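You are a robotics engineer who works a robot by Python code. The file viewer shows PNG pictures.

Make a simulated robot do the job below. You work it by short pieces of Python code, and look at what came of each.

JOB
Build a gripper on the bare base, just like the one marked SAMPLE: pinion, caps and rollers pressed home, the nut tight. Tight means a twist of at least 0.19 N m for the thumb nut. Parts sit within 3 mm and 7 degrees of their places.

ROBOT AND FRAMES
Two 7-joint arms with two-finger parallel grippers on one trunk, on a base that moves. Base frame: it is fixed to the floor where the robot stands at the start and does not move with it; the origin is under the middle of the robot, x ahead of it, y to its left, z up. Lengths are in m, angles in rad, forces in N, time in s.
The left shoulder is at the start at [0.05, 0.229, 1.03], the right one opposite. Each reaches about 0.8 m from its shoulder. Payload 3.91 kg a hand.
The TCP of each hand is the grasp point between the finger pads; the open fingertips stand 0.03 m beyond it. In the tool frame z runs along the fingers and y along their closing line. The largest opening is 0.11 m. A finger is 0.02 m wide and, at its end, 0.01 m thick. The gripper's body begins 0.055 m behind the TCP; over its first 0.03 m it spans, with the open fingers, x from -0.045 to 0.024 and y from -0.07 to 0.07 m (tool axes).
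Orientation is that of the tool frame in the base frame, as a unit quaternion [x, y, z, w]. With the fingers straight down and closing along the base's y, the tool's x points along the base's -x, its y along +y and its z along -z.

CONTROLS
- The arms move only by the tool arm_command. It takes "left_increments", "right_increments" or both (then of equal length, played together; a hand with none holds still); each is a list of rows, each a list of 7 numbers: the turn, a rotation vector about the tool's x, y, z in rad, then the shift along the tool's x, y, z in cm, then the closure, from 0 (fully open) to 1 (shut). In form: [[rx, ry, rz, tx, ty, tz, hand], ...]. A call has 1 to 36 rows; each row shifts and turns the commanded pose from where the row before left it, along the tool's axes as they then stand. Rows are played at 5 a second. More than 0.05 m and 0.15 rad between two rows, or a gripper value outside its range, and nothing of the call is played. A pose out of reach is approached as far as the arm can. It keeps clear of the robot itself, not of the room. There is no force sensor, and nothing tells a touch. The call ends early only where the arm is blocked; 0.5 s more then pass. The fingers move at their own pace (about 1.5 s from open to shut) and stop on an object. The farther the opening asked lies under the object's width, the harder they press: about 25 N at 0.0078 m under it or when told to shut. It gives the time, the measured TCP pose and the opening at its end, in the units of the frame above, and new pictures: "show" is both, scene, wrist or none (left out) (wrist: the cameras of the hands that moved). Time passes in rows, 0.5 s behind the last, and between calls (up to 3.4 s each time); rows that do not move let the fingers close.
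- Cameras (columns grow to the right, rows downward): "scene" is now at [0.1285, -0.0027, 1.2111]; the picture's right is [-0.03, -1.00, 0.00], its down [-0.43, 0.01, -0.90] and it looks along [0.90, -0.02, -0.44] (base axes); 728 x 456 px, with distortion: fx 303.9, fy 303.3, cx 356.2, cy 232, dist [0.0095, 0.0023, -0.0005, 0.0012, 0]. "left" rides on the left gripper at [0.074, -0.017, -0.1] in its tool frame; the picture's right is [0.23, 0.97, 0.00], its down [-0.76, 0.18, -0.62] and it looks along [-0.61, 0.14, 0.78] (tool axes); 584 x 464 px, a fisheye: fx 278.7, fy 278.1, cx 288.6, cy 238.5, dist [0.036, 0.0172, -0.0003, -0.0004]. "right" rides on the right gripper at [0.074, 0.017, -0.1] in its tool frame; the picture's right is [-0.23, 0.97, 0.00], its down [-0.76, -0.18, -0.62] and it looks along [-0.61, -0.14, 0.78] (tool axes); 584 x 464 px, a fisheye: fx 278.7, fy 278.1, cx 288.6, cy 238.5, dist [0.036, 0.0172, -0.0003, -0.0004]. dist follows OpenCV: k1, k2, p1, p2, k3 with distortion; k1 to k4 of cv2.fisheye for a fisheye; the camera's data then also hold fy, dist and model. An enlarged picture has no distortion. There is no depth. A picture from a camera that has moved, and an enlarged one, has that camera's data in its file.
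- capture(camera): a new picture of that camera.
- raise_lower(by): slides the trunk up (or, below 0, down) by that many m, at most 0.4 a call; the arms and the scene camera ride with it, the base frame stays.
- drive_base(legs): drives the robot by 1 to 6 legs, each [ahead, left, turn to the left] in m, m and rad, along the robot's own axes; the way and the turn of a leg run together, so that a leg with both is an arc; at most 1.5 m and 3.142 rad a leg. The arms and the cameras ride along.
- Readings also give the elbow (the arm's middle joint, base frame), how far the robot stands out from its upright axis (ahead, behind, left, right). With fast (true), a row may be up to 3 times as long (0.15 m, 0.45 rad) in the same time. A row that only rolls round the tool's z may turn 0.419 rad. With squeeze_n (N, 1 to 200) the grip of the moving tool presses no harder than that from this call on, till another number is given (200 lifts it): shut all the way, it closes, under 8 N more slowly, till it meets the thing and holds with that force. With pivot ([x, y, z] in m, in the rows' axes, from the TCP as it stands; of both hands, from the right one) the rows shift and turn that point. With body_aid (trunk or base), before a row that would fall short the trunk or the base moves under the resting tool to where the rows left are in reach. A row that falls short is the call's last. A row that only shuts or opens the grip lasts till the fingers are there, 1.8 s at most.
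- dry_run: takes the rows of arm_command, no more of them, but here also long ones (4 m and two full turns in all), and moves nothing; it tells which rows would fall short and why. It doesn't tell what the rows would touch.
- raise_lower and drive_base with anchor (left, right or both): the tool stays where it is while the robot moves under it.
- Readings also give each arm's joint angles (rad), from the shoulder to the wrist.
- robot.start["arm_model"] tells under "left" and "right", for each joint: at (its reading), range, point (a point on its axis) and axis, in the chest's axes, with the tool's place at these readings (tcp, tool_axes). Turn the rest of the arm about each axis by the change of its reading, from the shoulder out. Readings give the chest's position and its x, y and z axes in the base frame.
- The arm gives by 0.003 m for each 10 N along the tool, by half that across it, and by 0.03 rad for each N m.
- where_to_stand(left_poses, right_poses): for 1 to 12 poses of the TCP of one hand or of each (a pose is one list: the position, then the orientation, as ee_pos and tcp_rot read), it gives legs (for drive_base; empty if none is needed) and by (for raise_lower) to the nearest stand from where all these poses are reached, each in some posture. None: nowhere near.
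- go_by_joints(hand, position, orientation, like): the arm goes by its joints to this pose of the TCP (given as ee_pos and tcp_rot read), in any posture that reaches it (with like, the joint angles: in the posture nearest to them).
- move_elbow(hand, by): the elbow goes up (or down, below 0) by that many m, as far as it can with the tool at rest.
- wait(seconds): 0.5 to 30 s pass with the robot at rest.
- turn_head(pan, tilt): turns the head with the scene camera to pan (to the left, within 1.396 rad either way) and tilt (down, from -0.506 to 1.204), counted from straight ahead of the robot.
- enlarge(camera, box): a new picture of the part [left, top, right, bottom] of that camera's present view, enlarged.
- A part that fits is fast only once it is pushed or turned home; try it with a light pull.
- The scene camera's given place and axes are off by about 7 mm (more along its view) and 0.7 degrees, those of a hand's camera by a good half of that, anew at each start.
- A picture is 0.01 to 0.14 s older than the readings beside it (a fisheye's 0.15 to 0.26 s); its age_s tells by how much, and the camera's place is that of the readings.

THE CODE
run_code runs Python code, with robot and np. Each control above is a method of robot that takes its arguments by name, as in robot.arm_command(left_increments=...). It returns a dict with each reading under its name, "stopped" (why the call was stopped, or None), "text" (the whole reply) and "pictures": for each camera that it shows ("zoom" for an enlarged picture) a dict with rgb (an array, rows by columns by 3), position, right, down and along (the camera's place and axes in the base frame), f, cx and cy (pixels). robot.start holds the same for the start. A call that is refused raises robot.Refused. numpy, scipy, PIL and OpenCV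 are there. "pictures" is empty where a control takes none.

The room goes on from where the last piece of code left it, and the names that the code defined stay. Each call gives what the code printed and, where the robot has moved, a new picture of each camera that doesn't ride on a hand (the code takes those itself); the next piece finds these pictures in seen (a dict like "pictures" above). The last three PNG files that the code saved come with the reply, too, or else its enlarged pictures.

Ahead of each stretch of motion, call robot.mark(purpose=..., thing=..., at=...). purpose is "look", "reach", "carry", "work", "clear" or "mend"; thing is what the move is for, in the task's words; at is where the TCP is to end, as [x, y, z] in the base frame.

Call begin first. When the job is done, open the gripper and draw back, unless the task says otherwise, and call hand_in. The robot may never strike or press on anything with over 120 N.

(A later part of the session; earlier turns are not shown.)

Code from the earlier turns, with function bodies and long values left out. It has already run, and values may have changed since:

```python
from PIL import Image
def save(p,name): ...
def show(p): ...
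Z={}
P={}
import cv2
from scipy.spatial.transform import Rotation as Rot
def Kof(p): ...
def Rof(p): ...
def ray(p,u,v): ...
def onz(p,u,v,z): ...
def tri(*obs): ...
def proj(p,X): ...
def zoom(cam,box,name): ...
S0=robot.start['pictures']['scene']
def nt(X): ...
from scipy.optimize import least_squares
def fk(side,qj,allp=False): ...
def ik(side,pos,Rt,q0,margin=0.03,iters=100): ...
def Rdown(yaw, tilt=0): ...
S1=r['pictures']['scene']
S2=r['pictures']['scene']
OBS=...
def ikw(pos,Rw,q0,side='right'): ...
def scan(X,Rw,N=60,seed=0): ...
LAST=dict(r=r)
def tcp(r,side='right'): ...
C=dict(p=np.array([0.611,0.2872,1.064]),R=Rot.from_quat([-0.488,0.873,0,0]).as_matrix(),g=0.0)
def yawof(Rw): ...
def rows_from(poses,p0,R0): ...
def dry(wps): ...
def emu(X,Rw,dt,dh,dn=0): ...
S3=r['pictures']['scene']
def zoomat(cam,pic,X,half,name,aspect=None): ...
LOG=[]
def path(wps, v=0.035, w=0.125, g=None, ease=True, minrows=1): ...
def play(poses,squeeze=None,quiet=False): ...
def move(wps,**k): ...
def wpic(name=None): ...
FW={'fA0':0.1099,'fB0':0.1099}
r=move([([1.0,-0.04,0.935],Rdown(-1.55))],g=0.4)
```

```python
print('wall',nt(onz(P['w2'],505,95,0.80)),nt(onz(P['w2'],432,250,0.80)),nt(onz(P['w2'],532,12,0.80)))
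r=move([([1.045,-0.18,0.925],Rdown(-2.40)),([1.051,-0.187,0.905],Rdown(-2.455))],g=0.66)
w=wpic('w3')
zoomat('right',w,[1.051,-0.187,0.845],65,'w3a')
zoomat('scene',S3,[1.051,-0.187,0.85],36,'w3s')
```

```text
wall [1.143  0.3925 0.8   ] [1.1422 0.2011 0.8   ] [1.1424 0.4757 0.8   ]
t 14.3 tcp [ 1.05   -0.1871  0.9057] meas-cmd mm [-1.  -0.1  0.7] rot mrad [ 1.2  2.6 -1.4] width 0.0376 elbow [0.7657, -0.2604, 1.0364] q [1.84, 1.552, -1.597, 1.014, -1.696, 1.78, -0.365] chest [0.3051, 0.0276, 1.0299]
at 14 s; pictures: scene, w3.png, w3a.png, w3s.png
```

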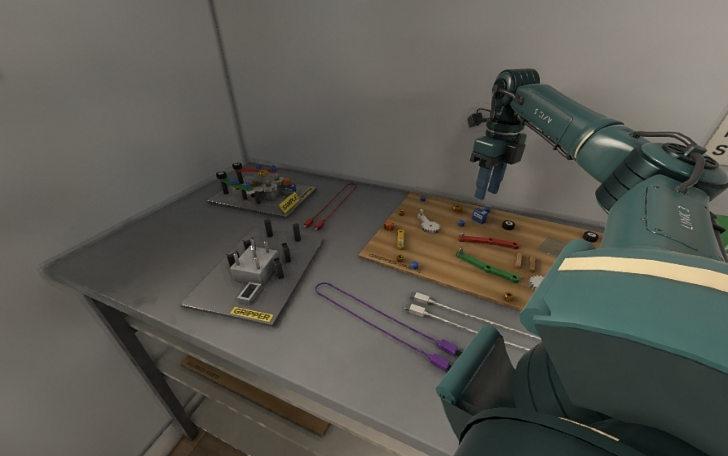

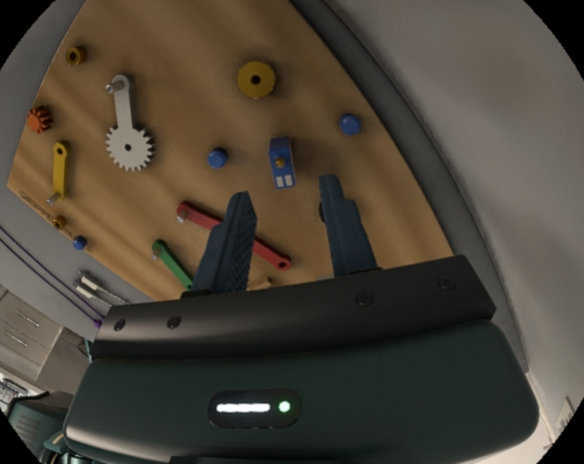

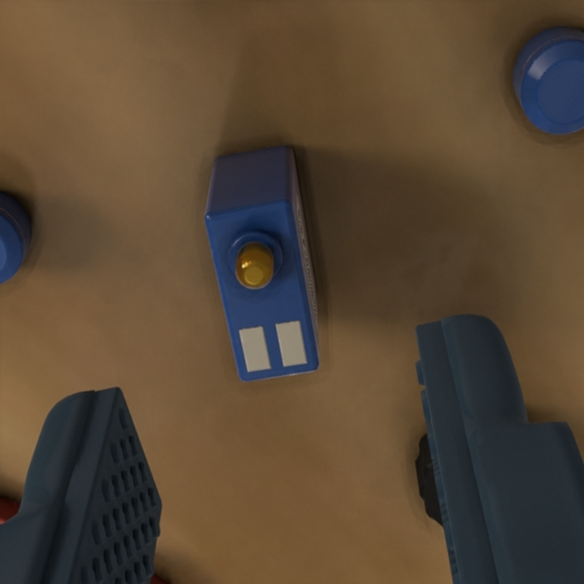

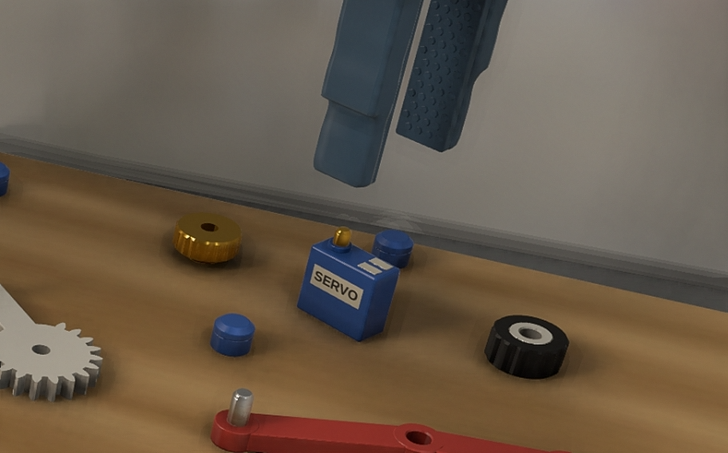

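```python
zoom('right',[20,35,170,215],'w3g')
zoom('right',[145,130,305,290],'w3r')
zoom('right',[225,50,375,200],'w3n')
zoom('right',[195,165,293,263],'fA2'); zoom('right',[280,150,378,248],'fB2'); FW['fA2']=FW['fB2']=0.0376
for n in ['w3g','w3r','w3n']: save(Z[n],n+'.png')
```

```text
at 14 s; pictures: w3g.png, w3r.png, w3n.png
```

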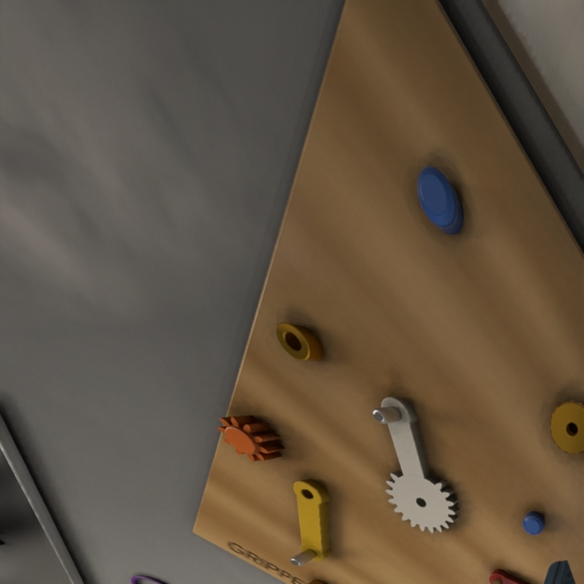

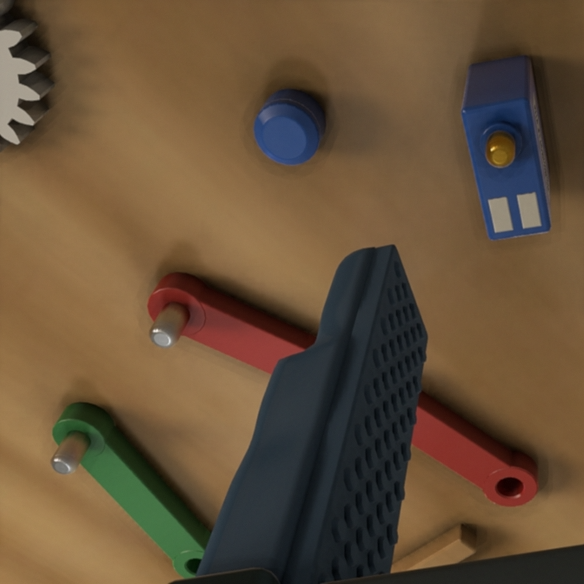

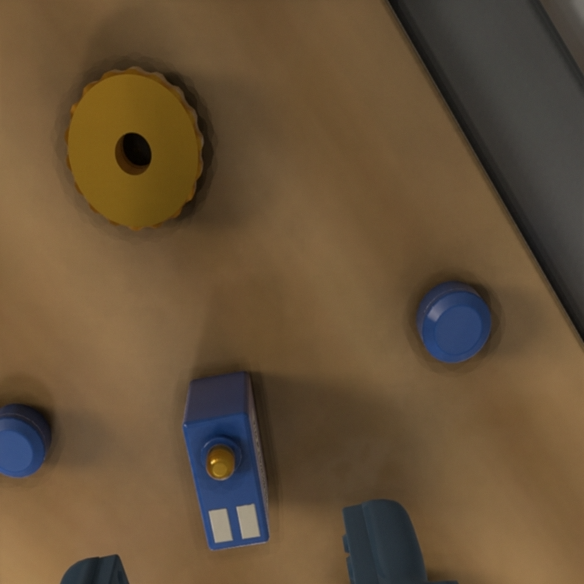

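```python
def tile(names,out,cols=2):
    ims=[Z[n]['rgb'] if isinstance(n,str) else n for n in names]
    h=max(i.shape[0] for i in ims); w_=max(i.shape[1] for i in ims); rows=(len(ims)+cols-1)//cols
    A=np.zeros((rows*h,cols*w_,3),np.uint8)
    for k,i in enumerate(ims): A[(k//cols)*h:(k//cols)*h+i.shape[0],(k%cols)*w_:(k%cols)*w_+i.shape[1]]=i
    Image.fromarray(A).save(out)
def bright(im,g=1.8): return np.clip(255*(im/255.)**(1/g),0,255).astype(np.uint8)
tile([bright(Z[n]['rgb'],1.4) for n in ['fA1','fB1']],'t1.png'); tile([bright(Z[n]['rgb'],1.4) for n in ['fA2','fB2']],'t2.png'); tile(['w2cap','w2cap2'],'t3.png')
```

```text
at 14 s; pictures: t1.png, t2.png, t3.png
```

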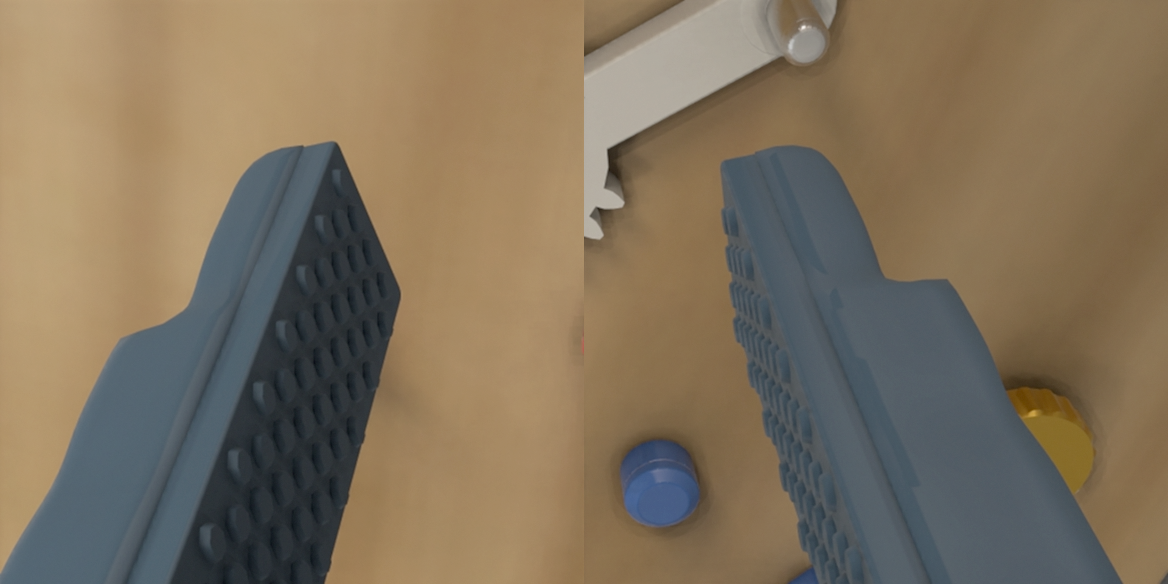

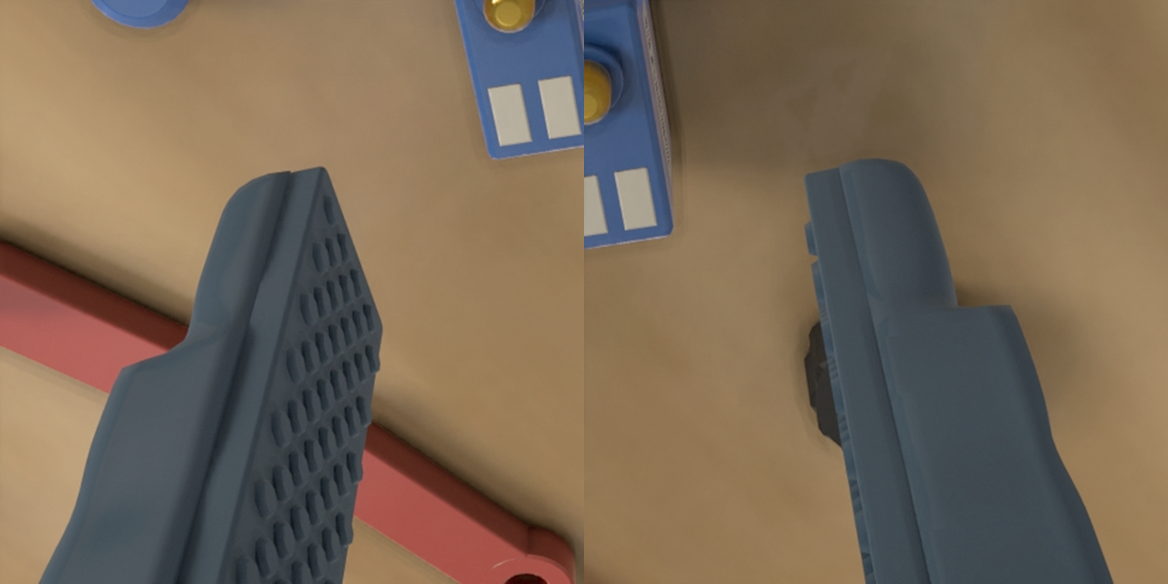

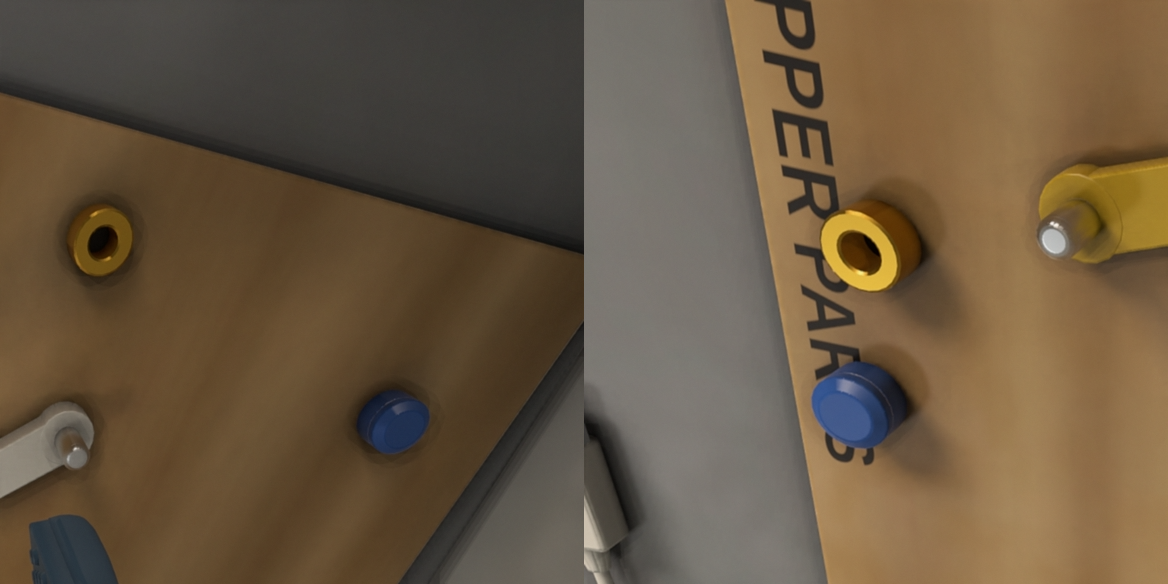

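```python
# nominal mount from readings
Ms=[];
for L in LOG:
    w_=L['w']; Ms.append((L['R'].T@(w_['position']-L['p']),L['R'].T@Rof(w_)))
for pic,(p_,q_) in [(P['right'],([0.3239,-0.1371,1.064],[0,1,0.001,-0.001])),(P['r2'],([0.611,0.2872,1.064],[-0.488,0.873,0,0])),(P['r3'],([0.6182,0.1884,1.0642],[-0.422,0.906,0,0]))]:
    Rq=Rot.from_quat(q_).as_matrix(); Ms.append((Rq.T@(pic['position']-p_),Rq.T@Rof(pic)))
for a,b in Ms: print(a,Rot.from_matrix(b).as_rotvec())
Mp=np.mean([a for a,b in Ms],0); MR=Rot.from_matrix([b for a,b in Ms]).mean().as_matrix()
print(Mp,MR)
for n in ['base4','sample4','s_f','sample5','sp1','sp2','w3s']: print(n,Z[n]['position'],Z[n]['along'],Z[n]['right'])
for n in ['w1','w1a','w1e','w2','w2a','w3','w3a','fB2']: print(n,Z[n]['position'],Z[n]['along'],Z[n]['right'],Z[n]['f'])
```

```text
[ 0.0751  0.0154 -0.1003] [-0.4812 -0.6033  1.7248]
[ 0.0721  0.0162 -0.1009] [-0.4789 -0.6024  1.7227]
[ 0.0734  0.0173 -0.0995] [-0.4779 -0.5989  1.7244]
[ 0.0738  0.0166 -0.1013] [-0.4782 -0.6046  1.7248]
[ 0.0727  0.016  -0.1008] [-0.4778 -0.6008  1.7242]
[ 0.0748  0.0164 -0.1007] [-0.4797 -0.601   1.7232]
[ 0.0736  0.0163 -0.1006] [[-0.2273 -0.7616 -0.6068]
 [ 0.9738 -0.1784 -0.1408]
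 [-0.001  -0.623   0.7823]]
base4 [0.4184 0.057  1.1965] [ 0.823   0.0616 -0.5647] [ 0.0744 -0.9972 -0.0004]
sample4 [0.4184 0.057  1.1965] [ 0.823   0.0616 -0.5647] [ 0.0744 -0.9972 -0.0004]
s_f [0.4183 0.057  1.1963] [ 0.823   0.0611 -0.5648] [ 0.0741 -0.9973  0.    ]
sample5 [0.4182 0.0571 1.1963] [ 0.823   0.0611 -0.5647] [ 0.0741 -0.9973  0.0001]
sp1 [0.4182 0.0571 1.1963] [ 0.823   0.0611 -0.5647] [ 0.0741 -0.9973  0.0001]
sp2 [0.4182 0.0571 1.1963] [ 0.823   0.0611 -0.5647] [ 0.0741 -0.9973  0.0001]
w3s [0.4182 0.057  1.1963] [ 0.823   0.0611 -0.5647] [ 0.0741 -0.9973  0.    ]
w1 [0.7748 0.2834 1.0369] [ 0.571  -0.2483 -0.7825] [ 0.3954  0.9185 -0.0029] 278.7
w1a [0.7748 0.2834 1.0369] [ 0.571  -0.2483 -0.7825] [ 0.3954  0.9185 -0.0029] 1131.7
w1e [0.7748 0.2834 1.0369] [ 0.571  -0.2483 -0.7825] [ 0.3954  0.9185 -0.0029] 1350.4
w2 [1.0141 0.0311 1.0352] [-0.1286 -0.6086 -0.783 ] [ 0.978  -0.2084  0.0014] 278.7
w2a [1.0141 0.0311 1.0352] [-0.1286 -0.6086 -0.783 ] [ 0.978  -0.2084  0.0014] 364.4
w3 [ 1.118  -0.1542  1.0051] [-0.5588 -0.274  -0.7828] [ 0.4407 -0.8976 -0.0005] 278.7
w3a [ 1.118  -0.1542  1.0051] [-0.5588 -0.274  -0.7828] [ 0.4407 -0.8976 -0.0005] 1147.6
fB2 [ 1.118  -0.1542  1.0051] [-0.5588 -0.274  -0.7828] [ 0.4407 -0.8976 -0.0005] 1561.7
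at 14 s; pictures: none, as the robot has not moved
```

```python
GR={}  # group -> (kind, p, R)
def toolR(Rq,pic):
    return Rot.from_matrix([Rq,Rq,Rof(pic)@MR.T]).mean().as_matrix()
def addg(name,p,Rq,pic): GR[name]=('w',np.array(p,float),toolR(Rq,pic))
qm=lambda q_: Rot.from_quat(q_).as_matrix()
addg('r2',[0.611,0.2872,1.064],qm([-0.488,0.873,0,0]),P['r2']); addg('r3',[0.6182,0.1884,1.0642],qm([-0.422,0.906,0,0]),P['r3'])
for nme,L in zip(['w1','w2','w3'],LOG): addg(nme,L['p'],L['R'],P[nme])
def orth(R_): return Rot.from_matrix(R_).as_matrix()
GR['S0']=('s',S0['position'],orth(Rof(S0))); GR['S1']=('s',S1['position'],orth(Rof(S1))); GR['S2']=('s',S2['position'],orth(Rof(S2))); GR['S3']=('s',Z['sp1']['position'],orth(Rof(Z['sp1'])))
G={}
for g_,ns in dict(S0=['base','parts','sample','s2'],S1=['parts2','parts3'],S2=['base2','base3','sample2','sample3'],S3=['base4','sample4','sample5','sample6','s_f','sp1','sp2','sp3','sp4','w3s'],r2=['rbase'],r3=['rbase3'],w1=['w1','w1a','w1b','w1c','w1d','w1e','fA0','fB0'],w2=['w2','w2a','w2gear','w2link','w2f','fA1','fB1','w2cap','w2cap2'],w3=['w3','w3a','w3g','w3r','w3n','fA2','fB2']).items():
    for n in ns: G[n]=g_
for k in OBS: OBS[k]=[o for o in OBS[k] if o[0]!='lb']
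def add(k,*o): OBS.setdefault(k,[]).extend(o)
add('RLt',('w1a',414,193),('w1e',186,99),('base4',223,228)); add('RRt',('w1a',144,256),('w1d',269,51),('base4',341,248))
add('FRt',('w1a',240,521),('w1d',398,400),('base4',396,158)); add('FLt',('w1a',402,489),('w1e',172,452),('base4',319,146)); add('STt',('w1a',305,403),('w1d',483,244),('w1e',56,349),('base4',321,180))
add('pk_rl',('w1b',352,195)); add('pk_rr',('w1b',217,235)); add('pk_fr',('w1b',281,499)); add('pk_fl',('w1b',402,468),('base4',301,386)); add('pk_fr',('base4',370,397))
add('pl_rr',('w1c',43,110)); add('pl_fr',('w1c',217,557),('base4',722,139)); add('pl_fl',('base4',329,77))
add('colR',('w1c',283,562),('base4',566,62)); add('colL',('w1c',393,544),('base4',405,39))
add('g1hole',('w2gear',186,359),('w3g',421,502),('sp1',406,292),('parts',228,160)); add('g1pin',('w2gear',496,237),('w3g',377,415),('sp1',342,176))
add('l1hole',('w2link',369,347),('w3g',307,493),('sp1',191,335)); add('l1pin',('w2link',116,403),('w3g',295,562),('sp1',194,390),('w2cap2',469-0,241))
OBS['l1pin'][-1]=('w2cap2',1053-584,241)
add('pinion',('w2link',446,173),('w3g',239,440),('sp1',107,274))
add('sp1',('w2cap',101,243),('w3g',293,341),('sp1',198,188))
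add('cap1',('w2cap',402,427),('w3g',433,195))
add('cap3',('fB1',660-584+0,499),('w3r',286,136),('sp1',625,259),('w3s',234,320))
OBS['cap3'][0]=('fB1',661-584,500)
add('redpin',('w2a',224,452),('w3r',162,338),('sp2',137,271),('w3s',243,394))
add('redend',('w3r',509,487),('sp2',507,352)); add('redmid',('w2a',234,497),('sp2',337,321))
add('greenpin',('w3r',63,466),('sp2',124,383))
add('nut',('w3n',133,153),('sp2',99,80),('w3s',209,227)); add('cap2',('w3n',457,329),('sp2',309,91),('w3s',394,236))
add('shaft',('w3a',254,276),('sp2',251,83),('w3s',343,230))
FOBS=[('fA0',1,-1,0.1099,316,134),('fA0',-1,-1,0.1099,390,272),('fB0',1,1,0.1099,107,176),('fB0',-1,1,0.1099,107,333),('fA1',1,-1,0.066,335,141),('fA1',-1,-1,0.066,400,292),('fB1',1,1,0.066,137,161),('fA2',1,-1,0.0376,324,167),('fA2',-1,-1,0.0376,382,325),('fB2',1,1,0.0376,222,175)]
SFOBS=[('s_f','w1',1,1,0.1099,227,277),('s_f','w1',-1,1,0.1099,260,246),('s_f','w1',1,-1,0.1099,555,326),('w3s','w3',1,-1,0.0376,397,132),('w3s','w3',-1,-1,0.0376,445,152)]
CAL=dict(w=np.zeros(6),s=np.zeros(6),fin=np.array([0.009,0.0005]),g={},X={})
def rv(v): return Rot.from_rotvec(v).as_matrix()
def gpose(g_,dg=None):
    kind,p,Rg=GR[g_]; d=CAL['g'].get(g_,np.zeros(6)) if dg is None else dg
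    return p+d[:3],rv(d[3:])@Rg
def campose(g_,cw=None,cs=None,dg=None):
    kind=GR[g_][0]; p,Rg=gpose(g_,dg)
    if kind=='w':
        c=CAL['w'] if cw is None else cw
        return p+Rg@(Mp+c[:3]),Rg@MR@rv(c[3:])
    c=CAL['s'] if cs is None else cs
    return p+Rg@c[:3],Rg@rv(c[3:])
def pz(n,cp,cR,X):
    c=cR.T@(X-cp); z=Z[n]; return np.array([z['f']*c[0]/c[2]+z['cx'],z['f']*c[1]/c[2]+z['cy']])
def cal(n):
    z=dict(Z[n]); cp,cR=campose(G[n]); z.update(position=cp,right=cR[:,0],down=cR[:,1],along=cR[:,2]); return z
def BA(verbose=True,sp=0.0004,sr=0.001):
    ks=[k for k in OBS if len({G[o[0]] for o in OBS[k]})>=2]
    gs=sorted({G[o[0]] for k in ks for o in OBS[k]})
    X0=[CAL['X'][k] if k in CAL['X'] else tri(*[(cal(n),a,b) for n,a,b in OBS[k]])[0] for k in ks]
    x0=np.r_[CAL['w'],CAL['s'],CAL['fin'],np.concatenate([CAL['g'].get(g_,np.zeros(6)) for g_ in gs]),np.concatenate(X0)]
    labs=[]
    def res(x):
        cw,cs,fin=x[:6],x[6:12],x[12:14]; dg={g_:x[14+6*i:20+6*i] for i,g_ in enumerate(gs)}; Xs=x[14+6*len(gs):].reshape(-1,3)
        cam={g_:campose(g_,cw,cs,dg[g_]) for g_ in gs}; out=[]; labs.clear()
        for k,X in zip(ks,Xs):
            for n,a,b in OBS[k]: out.append((pz(n,*cam[G[n]],X)-[a,b])/1.2); labs.append((k,n))
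        for n,sx,sy,w_,a,b in FOBS:
            out.append((pz(n,Mp+cw[:3],MR@rv(cw[3:]),np.array([sx*fin[0],sy*(w_/2+fin[1]),0.03]))-[a,b])/1.5); labs.append(('fin',n))
        for n,g_,sx,sy,w_,a,b in SFOBS:
            p,Rg=gpose(g_,dg[g_]); out.append((pz(n,*cam[G[n]],p+Rg@np.array([sx*fin[0],sy*(w_/2+fin[1]),0.03]))-[a,b])/2); labs.append(('sfin',n))
        out=[np.concatenate(out),cw[:3]/0.004,cw[3:]/0.007,cs[:3]/0.007,cs[3:]/0.012,(fin-[0.009,0.0005])/0.002]
        for g_ in gs: out+= [dg[g_][:3]/sp,dg[g_][3:]/sr]
        return np.concatenate(out)
    s=least_squares(res,x0,x_scale=1e-3,loss='soft_l1',f_scale=1.5); x=s.x
    CAL['w'],CAL['s'],CAL['fin']=x[:6],x[6:12],x[12:14]
    for i,g_ in enumerate(gs): CAL['g'][g_]=x[14+6*i:20+6*i]
    for k,X in zip(ks,x[14+6*len(gs):].reshape(-1,3)): CAL['X'][k]=X
    e=res(x)[:2*len(labs)].reshape(-1,2)*1.2
    cov=np.linalg.inv(s.jac.T@s.jac); sd=np.sqrt(np.diag(cov))
    print('rms',np.sqrt((e**2).mean()),'w',CAL['w']*1e3,'sd',sd[:6]*1e3,'\ns',CAL['s']*1e3,'fin',CAL['fin']*1e3)
    print('bad',[(l,ee.round(1)) for l,ee in zip(labs,e) if np.linalg.norm(ee)>3])
    if verbose:
        for g_ in gs: print(g_,(CAL['g'][g_]*1e3).round(2))
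        for k in ks: print(k,CAL['X'][k])
BA()
```

```text
rms 3.5934474541527663 w [ 3.6825  2.7268 -3.3662 -6.9345  1.4289 -8.4659] sd [0.4065 0.3084 0.4165 2.2223 1.8363 1.4063] 
s [-3.1626 -0.934   1.1692 -4.3867  2.8659  4.8084] fin [9.6577 0.8726]
bad [(('STt', 'base4'), array([ 0.5, -3.2])), (('pk_fl', 'base4'), array([ 3.1, -0.5])), (('blk_rl', 'base2'), array([-0.1, -3.4])), (('fin', 'fB0'), array([ 0. , -3.7])), (('sfin', 'w3s'), array([-40.7,  16.2])), (('sfin', 'w3s'), array([-41.6,  16.8]))]
S0 [-0.1   0.05  0.    0.02  0.36 -0.14]
S2 [-0.07  0.02 -0.01  0.25 -0.21 -0.  ]
S3 [ 0.18 -0.06 -0.01 -0.16 -0.08  0.11]
r2 [ 0.34  0.29  0.22  0.24 -0.85  0.81]
w1 [-0.33 -0.52 -0.17  0.06  0.2  -0.19]
w2 [-0.53  0.97 -0.06  0.32  0.46  0.34]
w3 [ 0.5  -0.52  0.04 -0.51 -0.43 -0.61]
RLt [0.8218 0.3023 0.8605]
RRt [0.8146 0.2624 0.8605]
FRt [0.8614 0.2603 0.86  ]
FLt [0.8664 0.288  0.86  ]
STt [0.8435 0.2779 0.8653]
RLb [0.8183 0.301  0.8398]
RRb [0.8128 0.2618 0.8384]
FRb [0.8573 0.259  0.8396]
STb [0.8395 0.2767 0.8393]
pk_rl [0.7607 0.284  0.8178]
pk_rr [0.7567 0.2617 0.8185]
pk_fr [0.7945 0.2545 0.8177]
pk_fl [0.7987 0.2771 0.8171]
pl_rl [0.7503 0.3811 0.8055]
pl_rr [0.7201 0.214  0.8051]
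pl_fr [0.9565 0.171  0.8043]
pl_fl [0.9883 0.3389 0.8034]
colR [0.9464 0.2256 0.8439]
colL [0.9579 0.2906 0.8438]
blk_rl [0.813  0.3132 0.8352]
blk_rr [0.8058 0.2573 0.833 ]
blk_fr [0.8678 0.2435 0.8348]
g1hole [ 1.0078 -0.0681  0.8147]
g1pin [ 1.0548 -0.0513  0.8297]
l1hole [0.9797 0.0011 0.8144]
l1pin [0.9299 0.004  0.8294]
pinion [1.0026 0.0267 0.8209]
sp1 [ 1.0649 -0.0055  0.8166]
cap1 [ 1.142  -0.0647  0.8186]
cap3 [ 1.0267 -0.1401  0.8181]
redpin [ 0.9667 -0.1288  0.8264]
redend [ 0.9487 -0.2327  0.815 ]
redmid [ 0.9617 -0.1883  0.8145]
greenpin [ 0.9106 -0.1134  0.8268]
nut [ 1.0931 -0.1438  0.8199]
cap2 [ 1.094  -0.216   0.8178]
shaft [ 1.0537 -0.1809  0.8426]
at 14 s; pictures: none, as the robot has not moved
```

```python
SFOBS[3]=('w3s','w3',1,1,0.0376,397,132); SFOBS[4]=('w3s','w3',-1,1,0.0376,445,152)
add('sv_a',('w3a',206,216),('w3s',312,246)); add('sv_b',('w3a',242,381),('w3s',376,281)); add('sv_c',('w3a',319,370),('w3s',400,269))
add('sv_bot',('w3a',215,157),('w3s',297,303))
BA()
from PIL import ImageDraw
def ortho(pics,ctr,half,z,yaw=0.0,res=None,grid=5,name=None,circles=(),lines=(),gam=1.0,N=700):
    # top view on plane z; picture up = direction 'yaw', ticks in mm (a ahead, l left)
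    s=2*half/N; f=np.array([np.cos(yaw),np.sin(yaw)]); l=np.array([-f[1],f[0]])
    jj,ii=np.meshgrid(np.arange(N),np.arange(N)); A=-(ii-N/2)*s; Lq=-(jj-N/2)*s
    W=np.stack([ctr[0]+A*f[0]+Lq*l[0],ctr[1]+A*f[1]+Lq*l[1],np.full(A.shape,z)],-1)
    out=np.zeros((N,N,3),np.uint8)
    for p in pics:
        c=(W-p['position'])@Rof(p); u=(p['f']*c[...,0]/c[...,2]+p['cx']).astype(np.float32); v=(p['f']*c[...,1]/c[...,2]+p['cy']).astype(np.float32)
        im=cv2.remap(p['rgb'],u,v,cv2.INTER_CUBIC); h,w_=p['rgb'].shape[:2]; m=(u>1)&(v>1)&(u<w_-2)&(v<h-2); out[m]=im[m]
    raw=out.copy()
    if gam!=1: out=bright(out,gam)
    topx=lambda X:(N/2-((np.array(X[:2])-ctr[:2])@l)/s,N/2-((np.array(X[:2])-ctr[:2])@f)/s)
    tow=lambda u,v:np.r_[np.array(ctr[:2])-(v-N/2)*s*f-(u-N/2)*s*l,z]
    im=Image.fromarray(out); d=ImageDraw.Draw(im)
    for X,r_,col in circles:
        u,v=topx(X); q_=r_/s
        for a in np.arange(0,2*np.pi,2*np.pi/36): d.ellipse([u+q_*np.cos(a)-0.8,v+q_*np.sin(a)-0.8,u+q_*np.cos(a)+0.8,v+q_*np.sin(a)+0.8],fill=col)
        d.line([u-4,v,u+4,v],fill=col); d.line([u,v-4,u,v+4],fill=col)
    for pts,col in lines: d.line([topx(a) for a in pts],fill=col)
    if name: im.save(name+'.png')
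    return dict(rgb=np.array(im),raw=raw,tow=tow,topx=topx,s=s,z=z)
zt=np.mean([CAL['X'][k][2] for k in ['sv_a','sv_b','sv_c']])
O=ortho([cal('w3a')],[1.051,-0.187],0.025,zt,0.687,name='o1',gam=1.4); print(zt)
```

```text
rms 0.7144401426018538 w [ 4.0842  2.8412 -3.7774 -7.9305  1.3359 -8.7293] sd [0.3848 0.2964 0.3717 2.1744 1.7884 1.3936] 
s [-2.8214 -0.6587  0.9892 -3.1447  2.3154  3.7925] fin [9.6998 1.02  ]
bad [(('STt', 'base4'), array([ 0.4, -3.3])), (('blk_rl', 'base2'), array([-0.1, -3.4])), (('fin', 'fB0'), array([-0.3, -3.6]))]
S0 [-0.09  0.03 -0.01 -0.03  0.42 -0.25]
S2 [-0.12  0.05  0.    0.33 -0.13 -0.03]
S3 [ 0.23 -0.08 -0.   -0.18 -0.19  0.24]
r2 [ 0.28  0.28  0.17  0.2  -0.7   0.89]
w1 [-0.16 -0.6  -0.07 -0.04  0.15 -0.08]
w2 [-0.41  0.79 -0.04  0.26  0.43  0.32]
w3 [ 0.26 -0.36 -0.04 -0.52 -0.43 -0.67]
RLt [0.8218 0.3023 0.8608]
RRt [0.8146 0.2623 0.8608]
FRt [0.8614 0.2603 0.8605]
FLt [0.8665 0.288  0.8604]
STt [0.8435 0.2779 0.8657]
RLb [0.8183 0.301  0.8401]
RRb [0.8129 0.2617 0.8388]
FRb [0.8573 0.259  0.8401]
STb [0.8395 0.2767 0.8397]
pk_rl [0.7607 0.284  0.8181]
pk_rr [0.7567 0.2616 0.8188]
pk_fr [0.7945 0.2544 0.818 ]
pk_fl [0.7988 0.2771 0.8174]
pl_rl [0.7505 0.3811 0.8055]
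pl_rr [0.7201 0.2138 0.8054]
pl_fr [0.9565 0.171  0.805 ]
pl_fl [0.9885 0.3391 0.8039]
colR [0.9463 0.2257 0.8445]
colL [0.9579 0.2907 0.8443]
blk_rl [0.8131 0.3132 0.8355]
blk_rr [0.8058 0.2572 0.8333]
blk_fr [0.8678 0.2435 0.8353]
g1hole [ 1.008  -0.0679  0.8156]
g1pin [ 1.0549 -0.0511  0.8307]
l1hole [0.9799 0.0011 0.8151]
l1pin [0.9301 0.004  0.8301]
pinion [1.0027 0.0267 0.8216]
sp1 [ 1.065  -0.0054  0.8175]
cap1 [ 1.142  -0.0646  0.8193]
cap3 [ 1.0268 -0.1398  0.819 ]
redpin [ 0.9669 -0.1286  0.8273]
redend [ 0.949  -0.2324  0.816 ]
redmid [ 0.962  -0.1881  0.8155]
greenpin [ 0.9109 -0.1133  0.8276]
nut [ 1.0932 -0.1435  0.8211]
cap2 [ 1.094  -0.2155  0.8191]
shaft [ 1.0539 -0.1805  0.8436]
sv_a [ 1.0559 -0.1711  0.8352]
sv_b [ 1.0322 -0.1883  0.835 ]
sv_c [ 1.0403 -0.199   0.8356]
sv_bot [ 1.0564 -0.1709  0.8098]
0.8352673807288721
at 14 s; pictures: o1.png
```

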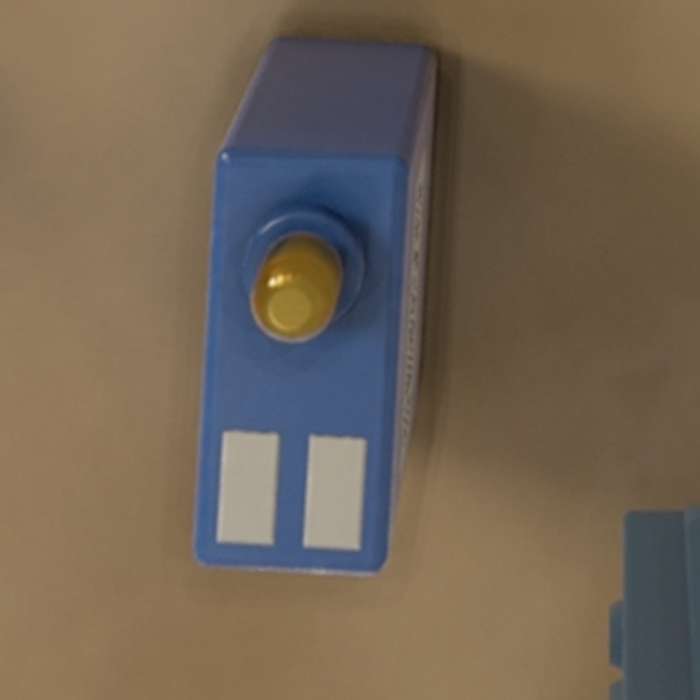

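```python
PB=-0.179
Xs=O['tow'](301,362); print(Xs)
Op=ortho([cal('w1b')],[0.7777,0.2693],0.025,0.818,PB,name='o2')
def gw(w_): return float(np.clip(1-w_/0.11,0,1))
def grip(g,squeeze=None): return play([(C['p'],C['R'],g)],squeeze=squeeze)
ys=0.633-np.pi
robot.mark(purpose='reach',thing='servo',at=[Xs[0],Xs[1],0.856])
r=move([([Xs[0],Xs[1],0.88],Rdown(ys)),([Xs[0],Xs[1],0.856],Rdown(ys))],v=0.015,g=gw(0.028))
r=grip(1.0)
NW=[3]
def snap(name=None):
    # hand picture, registered with the present TCP reading
    NW[0]+=1; name=name or 'w%d'%NW[0]
    p=robot.capture(camera='right')['pictures']['right']; Z[name]=p; G[name]=name
    tp,tR=tcp(LAST['r']); addg(name,tp,tR,p); LAST['g']=name; return name
def wz(X,half,name):
    # enlarge the hand camera round world point X (half in fisheye px)
    g_=LAST['g']; zoomat('right',cal(g_),X,half,name); G[name]=g_; return cal(name)
def sz(X,half,name):
    Z['S3']=S3; G['S3']='S3'; zoomat('scene',cal('S3'),X,half,name); G[name]='S3'; return cal(name)
g_=snap(); wz([Xs[0],Xs[1],0.83],55,'w4a'); sz([Xs[0],Xs[1],0.83],30,'s4a')
```

```text
[ 1.0481 -0.1848  0.8353]
t 15.6 tcp [ 1.0482 -0.1839  0.8667] meas-cmd mm [ 0.1  0.9 10.7] rot mrad [ 7.6 -3.8  1.6] width 0.0273 elbow [0.7603, -0.2689, 1.036] q [1.742, 1.581, -1.651, 1.058, -1.609, 1.644, -0.284] chest [0.3033, 0.0289, 1.0314]
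t 16.3 tcp [ 1.0477 -0.1844  0.865 ] meas-cmd mm [-0.4  0.4  9. ] rot mrad [ 7.6 -3.8 -0.9] width 0.0 elbow [0.7606, -0.2703, 1.031] q [1.742, 1.581, -1.651, 1.052, -1.611, 1.644, -0.286] chest [0.3036, 0.0288, 1.031]
at 16 s; pictures: scene, o2.png, w4a.png, s4a.png
```

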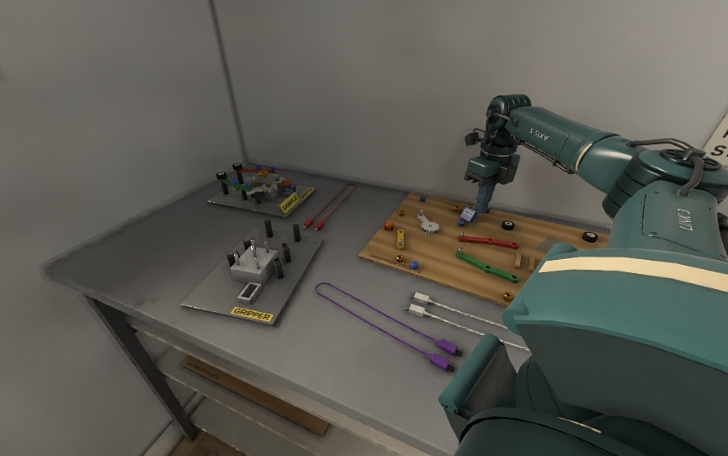

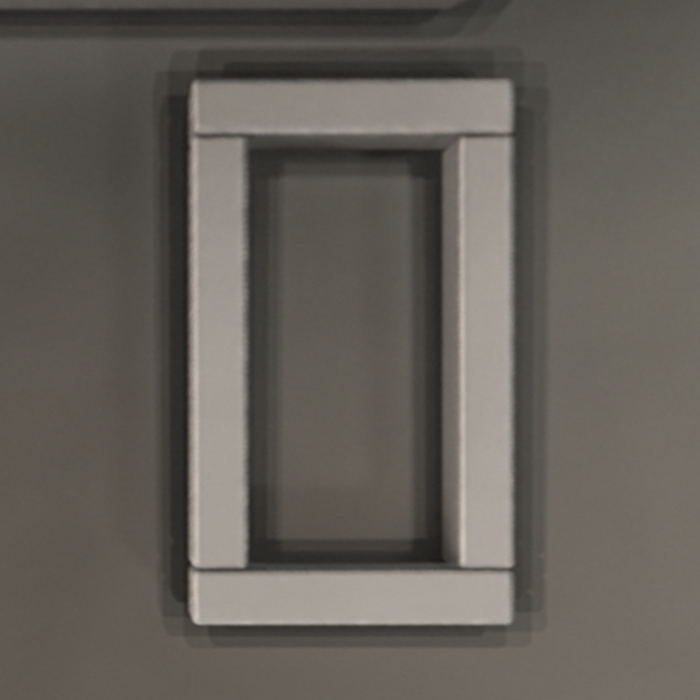

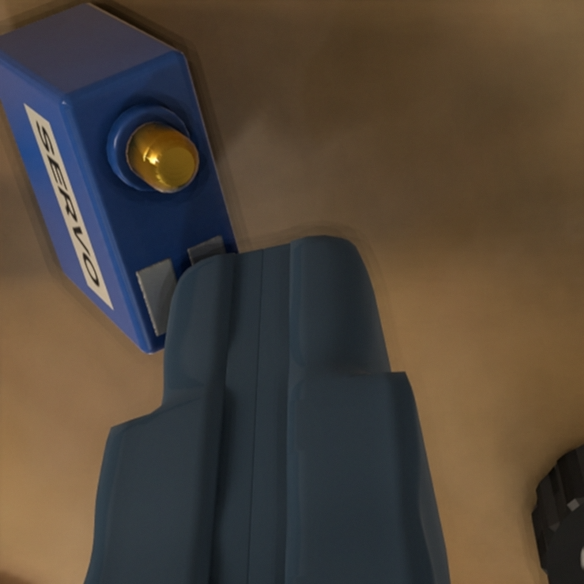

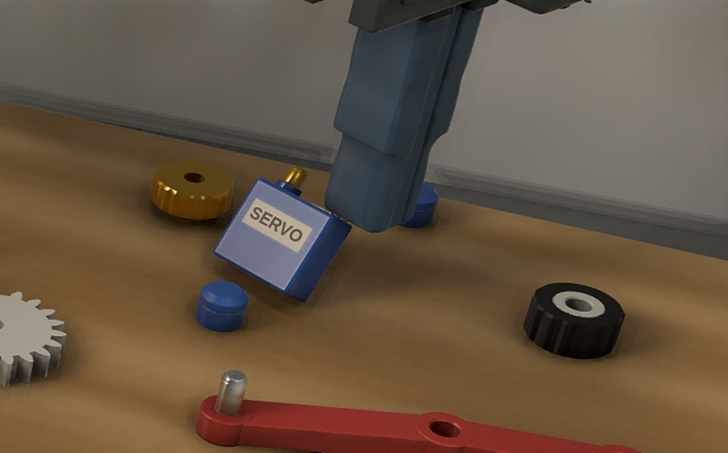

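```python
print(LAST['r']['text'])
save(Z['w4'],'w4.png')
wz([1.045,-0.165,0.82],80,'w4b')
S4=robot.capture(camera='scene')['pictures']['scene']; print(S4['position'],S4['along'],S4['right'])
zoom('scene',[440,120,540,230],'s4b')
GR['S4']=('s',S4['position'],orth(Rof(S4))); CAL['g']['S4']=CAL['g']['S3']; G['s4a']='S4'; G['s4b']='S4'
for nm,a,b in [('top fl',(65,98),(259,178)),('top fr',(184,55),(283,176)),('top rl',(150,353),(335,216)),('shaft',(178,165),(298,172)),('bot rl',(64,268),(288,294))]:
    print(nm,tri((cal('w4a'),*a),(cal('s4a'),*b)))
for L in LOG[-3:]:
    p_,R_=fk('right',L['q']); print(L['cp'],L['p'],Rot.from_euler('z',0.8726).apply(p_)+L['chest'])
```

```text
clock: 16.3
left_ee_pos: [0.5108, 0.4528, 1.1282]
left_tcp_rot: [-0.423, 0.906, 0.0, 0.0]
left_gripper_width: 0.1098
left_joint angles: [2.112, 0.396, -1.454, 1.272, -1.154, 2.009, -2.142]
left_elbow: [0.2463, 0.4681, 1.183]
right_ee_pos: [1.0477, -0.1844, 0.865]
right_tcp_rot: [0.951, 0.311, 0.003, -0.003]
right_gripper_width: 0.0
right_joint angles: [1.742, 1.581, -1.651, 1.052, -1.611, 1.644, -0.286]
right_elbow: [0.7606, -0.2703, 1.031]
right joints allow a turn about the tool's z of: [3.142, -2.618]
trunk travel left (down, up): [-0.25, 0.253]
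robot x, y, heading: [0.306, 0.0262, 0.879]
stands out: [0.506, 0.295, 0.398, 0.766]
chest position: [0.3036, 0.0288, 1.031]
chest axes: [[0.6431, 0.7657, 0.0013], [-0.7657, 0.6431, -0.0018], [-0.0022, 0.0002, 1.0]]
head pan, tilt: [-0.798, 0.6]
[0.4164 0.057  1.1966] [ 0.8243  0.0607 -0.5629] [ 0.0737 -0.9973  0.0004]
top fl (array([ 1.064 , -0.1545,  0.8379]), [0.38, 0.38])
top fr (array([ 1.0713, -0.164 ,  0.8348]), [0.61, 0.61])
top rl (array([ 1.0406, -0.1718,  0.8384]), [0.52, 0.52])
shaft (array([ 1.0634, -0.1662,  0.8408]), [0.06, 0.06])
bot rl (array([ 1.0331, -0.1609,  0.8145]), [0.5, 0.5])
[ 1.051 -0.187  0.905] [ 1.05   -0.1871  0.9057] [ 1.0509 -0.1871  0.9059]
[ 1.0481 -0.1848  0.856 ] [ 1.0482 -0.1839  0.8667] [ 1.0476 -0.1817  0.8653]
[ 1.0481 -0.1848  0.856 ] [ 1.0477 -0.1844  0.865 ] [ 1.0485 -0.1838  0.8648]
at 16 s; pictures: w4.png, w4b.png, s4b.png
```

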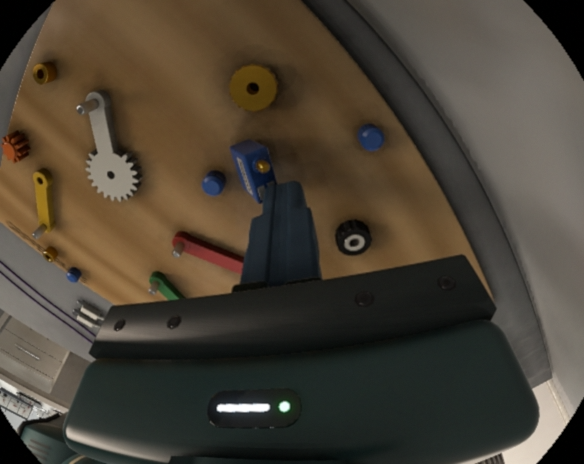

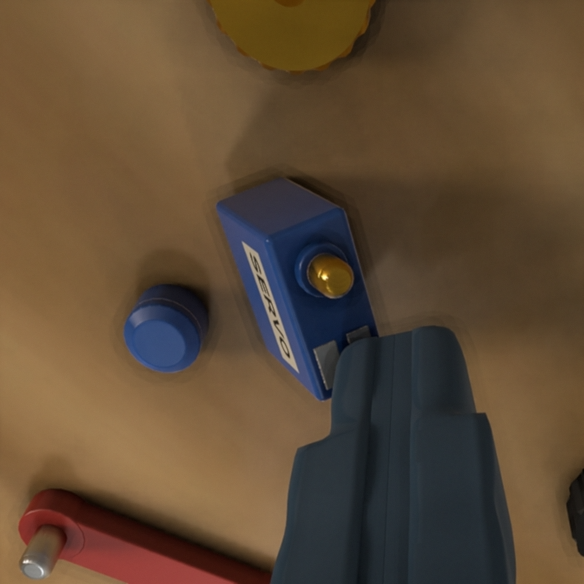

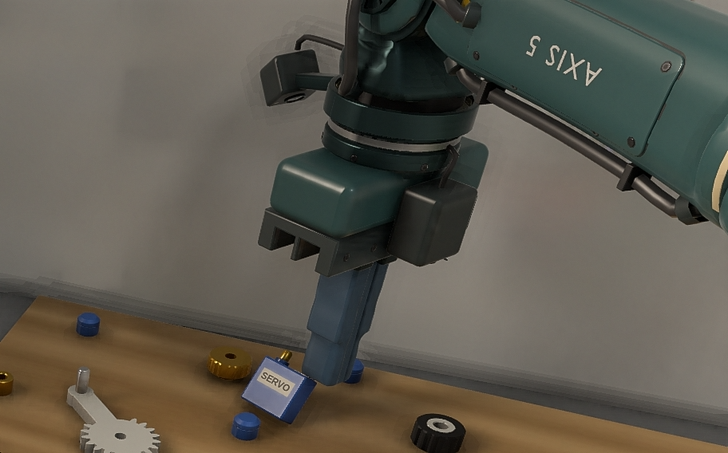

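```python
STD=('clock','left_','right_','right joints','trunk travel','robot x','stands out','chest','head pan')
_play=play
def play(poses,squeeze=None,quiet=False):
    res=_play(poses,squeeze,quiet)
    ex=[l for l in res['text'].split('\n') if not l.startswith(STD)]
    if ex: print('EXTRA:',ex)
    return res
robot.mark(purpose='mend',thing='servo (set it upright again)',at=[1.044,-0.179,0.866])
yt=C['R'][:,1]
r=move([(C['p']-0.007*yt+[0,0,0.003],C['R'])],v=0.002,ease=False)
print([k for k in r.keys()])
snap(); wz([1.05,-0.165,0.825],60,'w5a'); sz([1.05,-0.165,0.83],30,'s5a')
```

```text
t 17.4 tcp [ 1.0442 -0.1777  0.8659] meas-cmd mm [0.2 1.5 6.9] rot mrad [ 5.7  1.9 -0.9] width 0.0 elbow [0.7601, -0.268, 1.0314] q [1.742, 1.59, -1.644, 1.094, -1.611, 1.655, -0.257] chest [0.3036, 0.0291, 1.0309]
['stopped', 'text', 'clock', 'left_ee_pos', 'left_tcp_rot', 'left_gripper_width', 'left_joint angles', 'left_elbow', 'right_ee_pos', 'right_tcp_rot', 'right_gripper_width', 'right_joint angles', 'right_elbow', "right joints allow a turn about the tool's z of", 'trunk travel left (down, up)', 'robot x, y, heading', 'stands out', 'chest position', 'chest axes', 'head pan, tilt', 'pictures']
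at 17 s; pictures: scene, w5a.png, s5a.png
```

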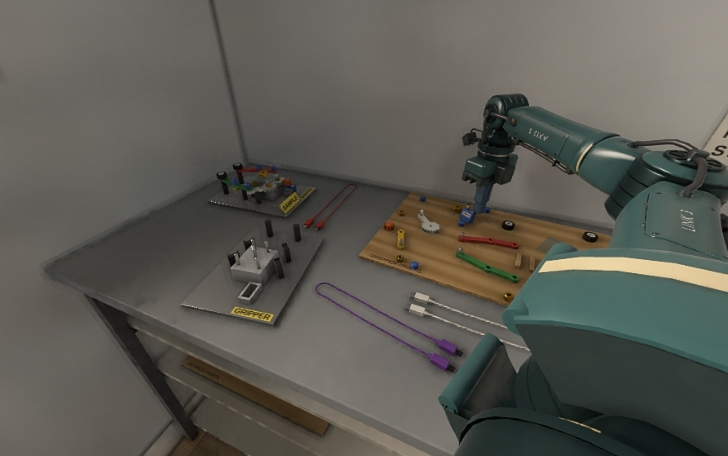

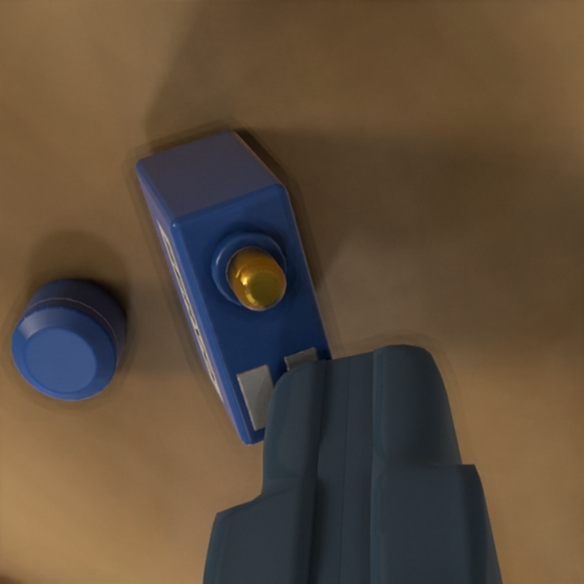

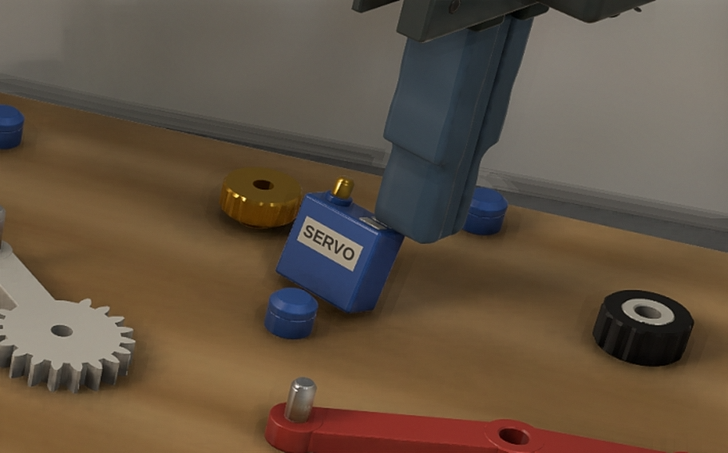

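```python
p0=C['p'].copy()
ps=path([(p0-0.004*yt+[0,0,0.005],C['R']),(p0-0.005*yt+[0,0,0.009],C['R'])],v=0.0025,ease=False)
tgt=np.array([1.048,-0.158,0.885])
ps+=[(np.r_[ps[-1][0][:2],0.88],C['R'],1.0),(np.r_[(ps[-1][0][:2]+tgt[:2])/2,0.885],C['R'],gw(0.034)),(tgt,C['R'],gw(0.034)),(tgt,C['R'],gw(0.034))]
r=play(ps)
snap(); pw=wz([1.048,-0.158,0.835],60,'w6a'); sz([1.048,-0.158,0.83],30,'s6a')
O=ortho([pw],[1.048,-0.158],0.025,0.8353,0.633,name='o1',gam=1.4)
```

```text
t 19.5 tcp [ 1.0478 -0.1582  0.8856] meas-cmd mm [-0.2 -0.2  0.6] rot mrad [-2.5  1.3  1.6] width 0.0341 elbow [0.7656, -0.2576, 1.0337] q [1.754, 1.541, -1.599, 1.086, -1.641, 1.712, -0.22] chest [0.3049, 0.0265, 1.0286]
at 20 s; pictures: scene, w6a.png, s6a.png, o1.png
```

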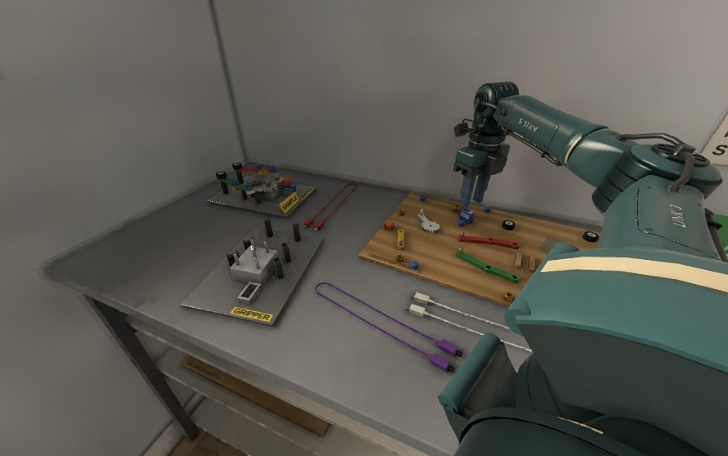

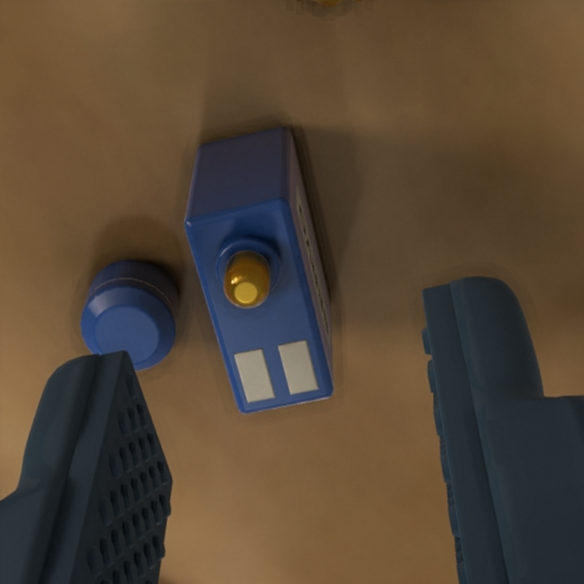

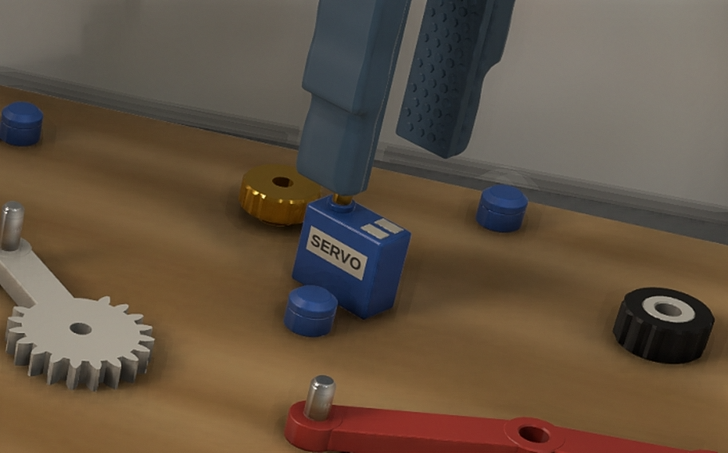

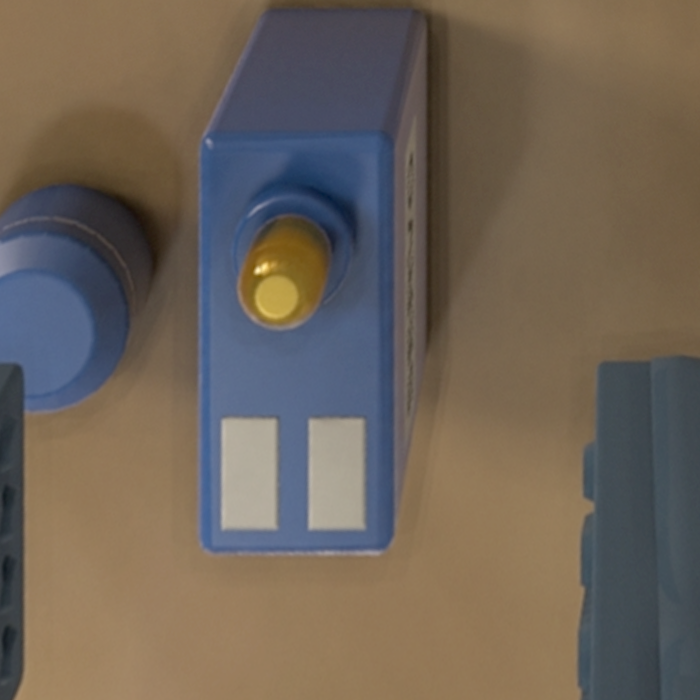

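```python
Xs=O['tow'](297,341); print(Xs)
robot.mark(purpose='reach',thing='servo',at=[Xs[0],Xs[1],0.856])
r=move([([Xs[0],Xs[1],0.875],Rdown(ys)),([Xs[0],Xs[1],0.856],Rdown(ys))],v=0.012)
snap(); pw=wz([Xs[0],Xs[1],0.835],60,'w7a')
```

```text
[ 1.0463 -0.1546  0.8353]
t 20.8 tcp [ 1.0463 -0.155   0.8558] meas-cmd mm [ 0.  -0.4 -0.2] rot mrad [-2.5  1.3 -0.3] width 0.0341 elbow [0.7653, -0.2611, 1.0287] q [1.689, 1.555, -1.635, 1.114, -1.593, 1.623, -0.202] chest [0.3049, 0.0266, 1.0286]
at 21 s; pictures: scene, w7a.png
```

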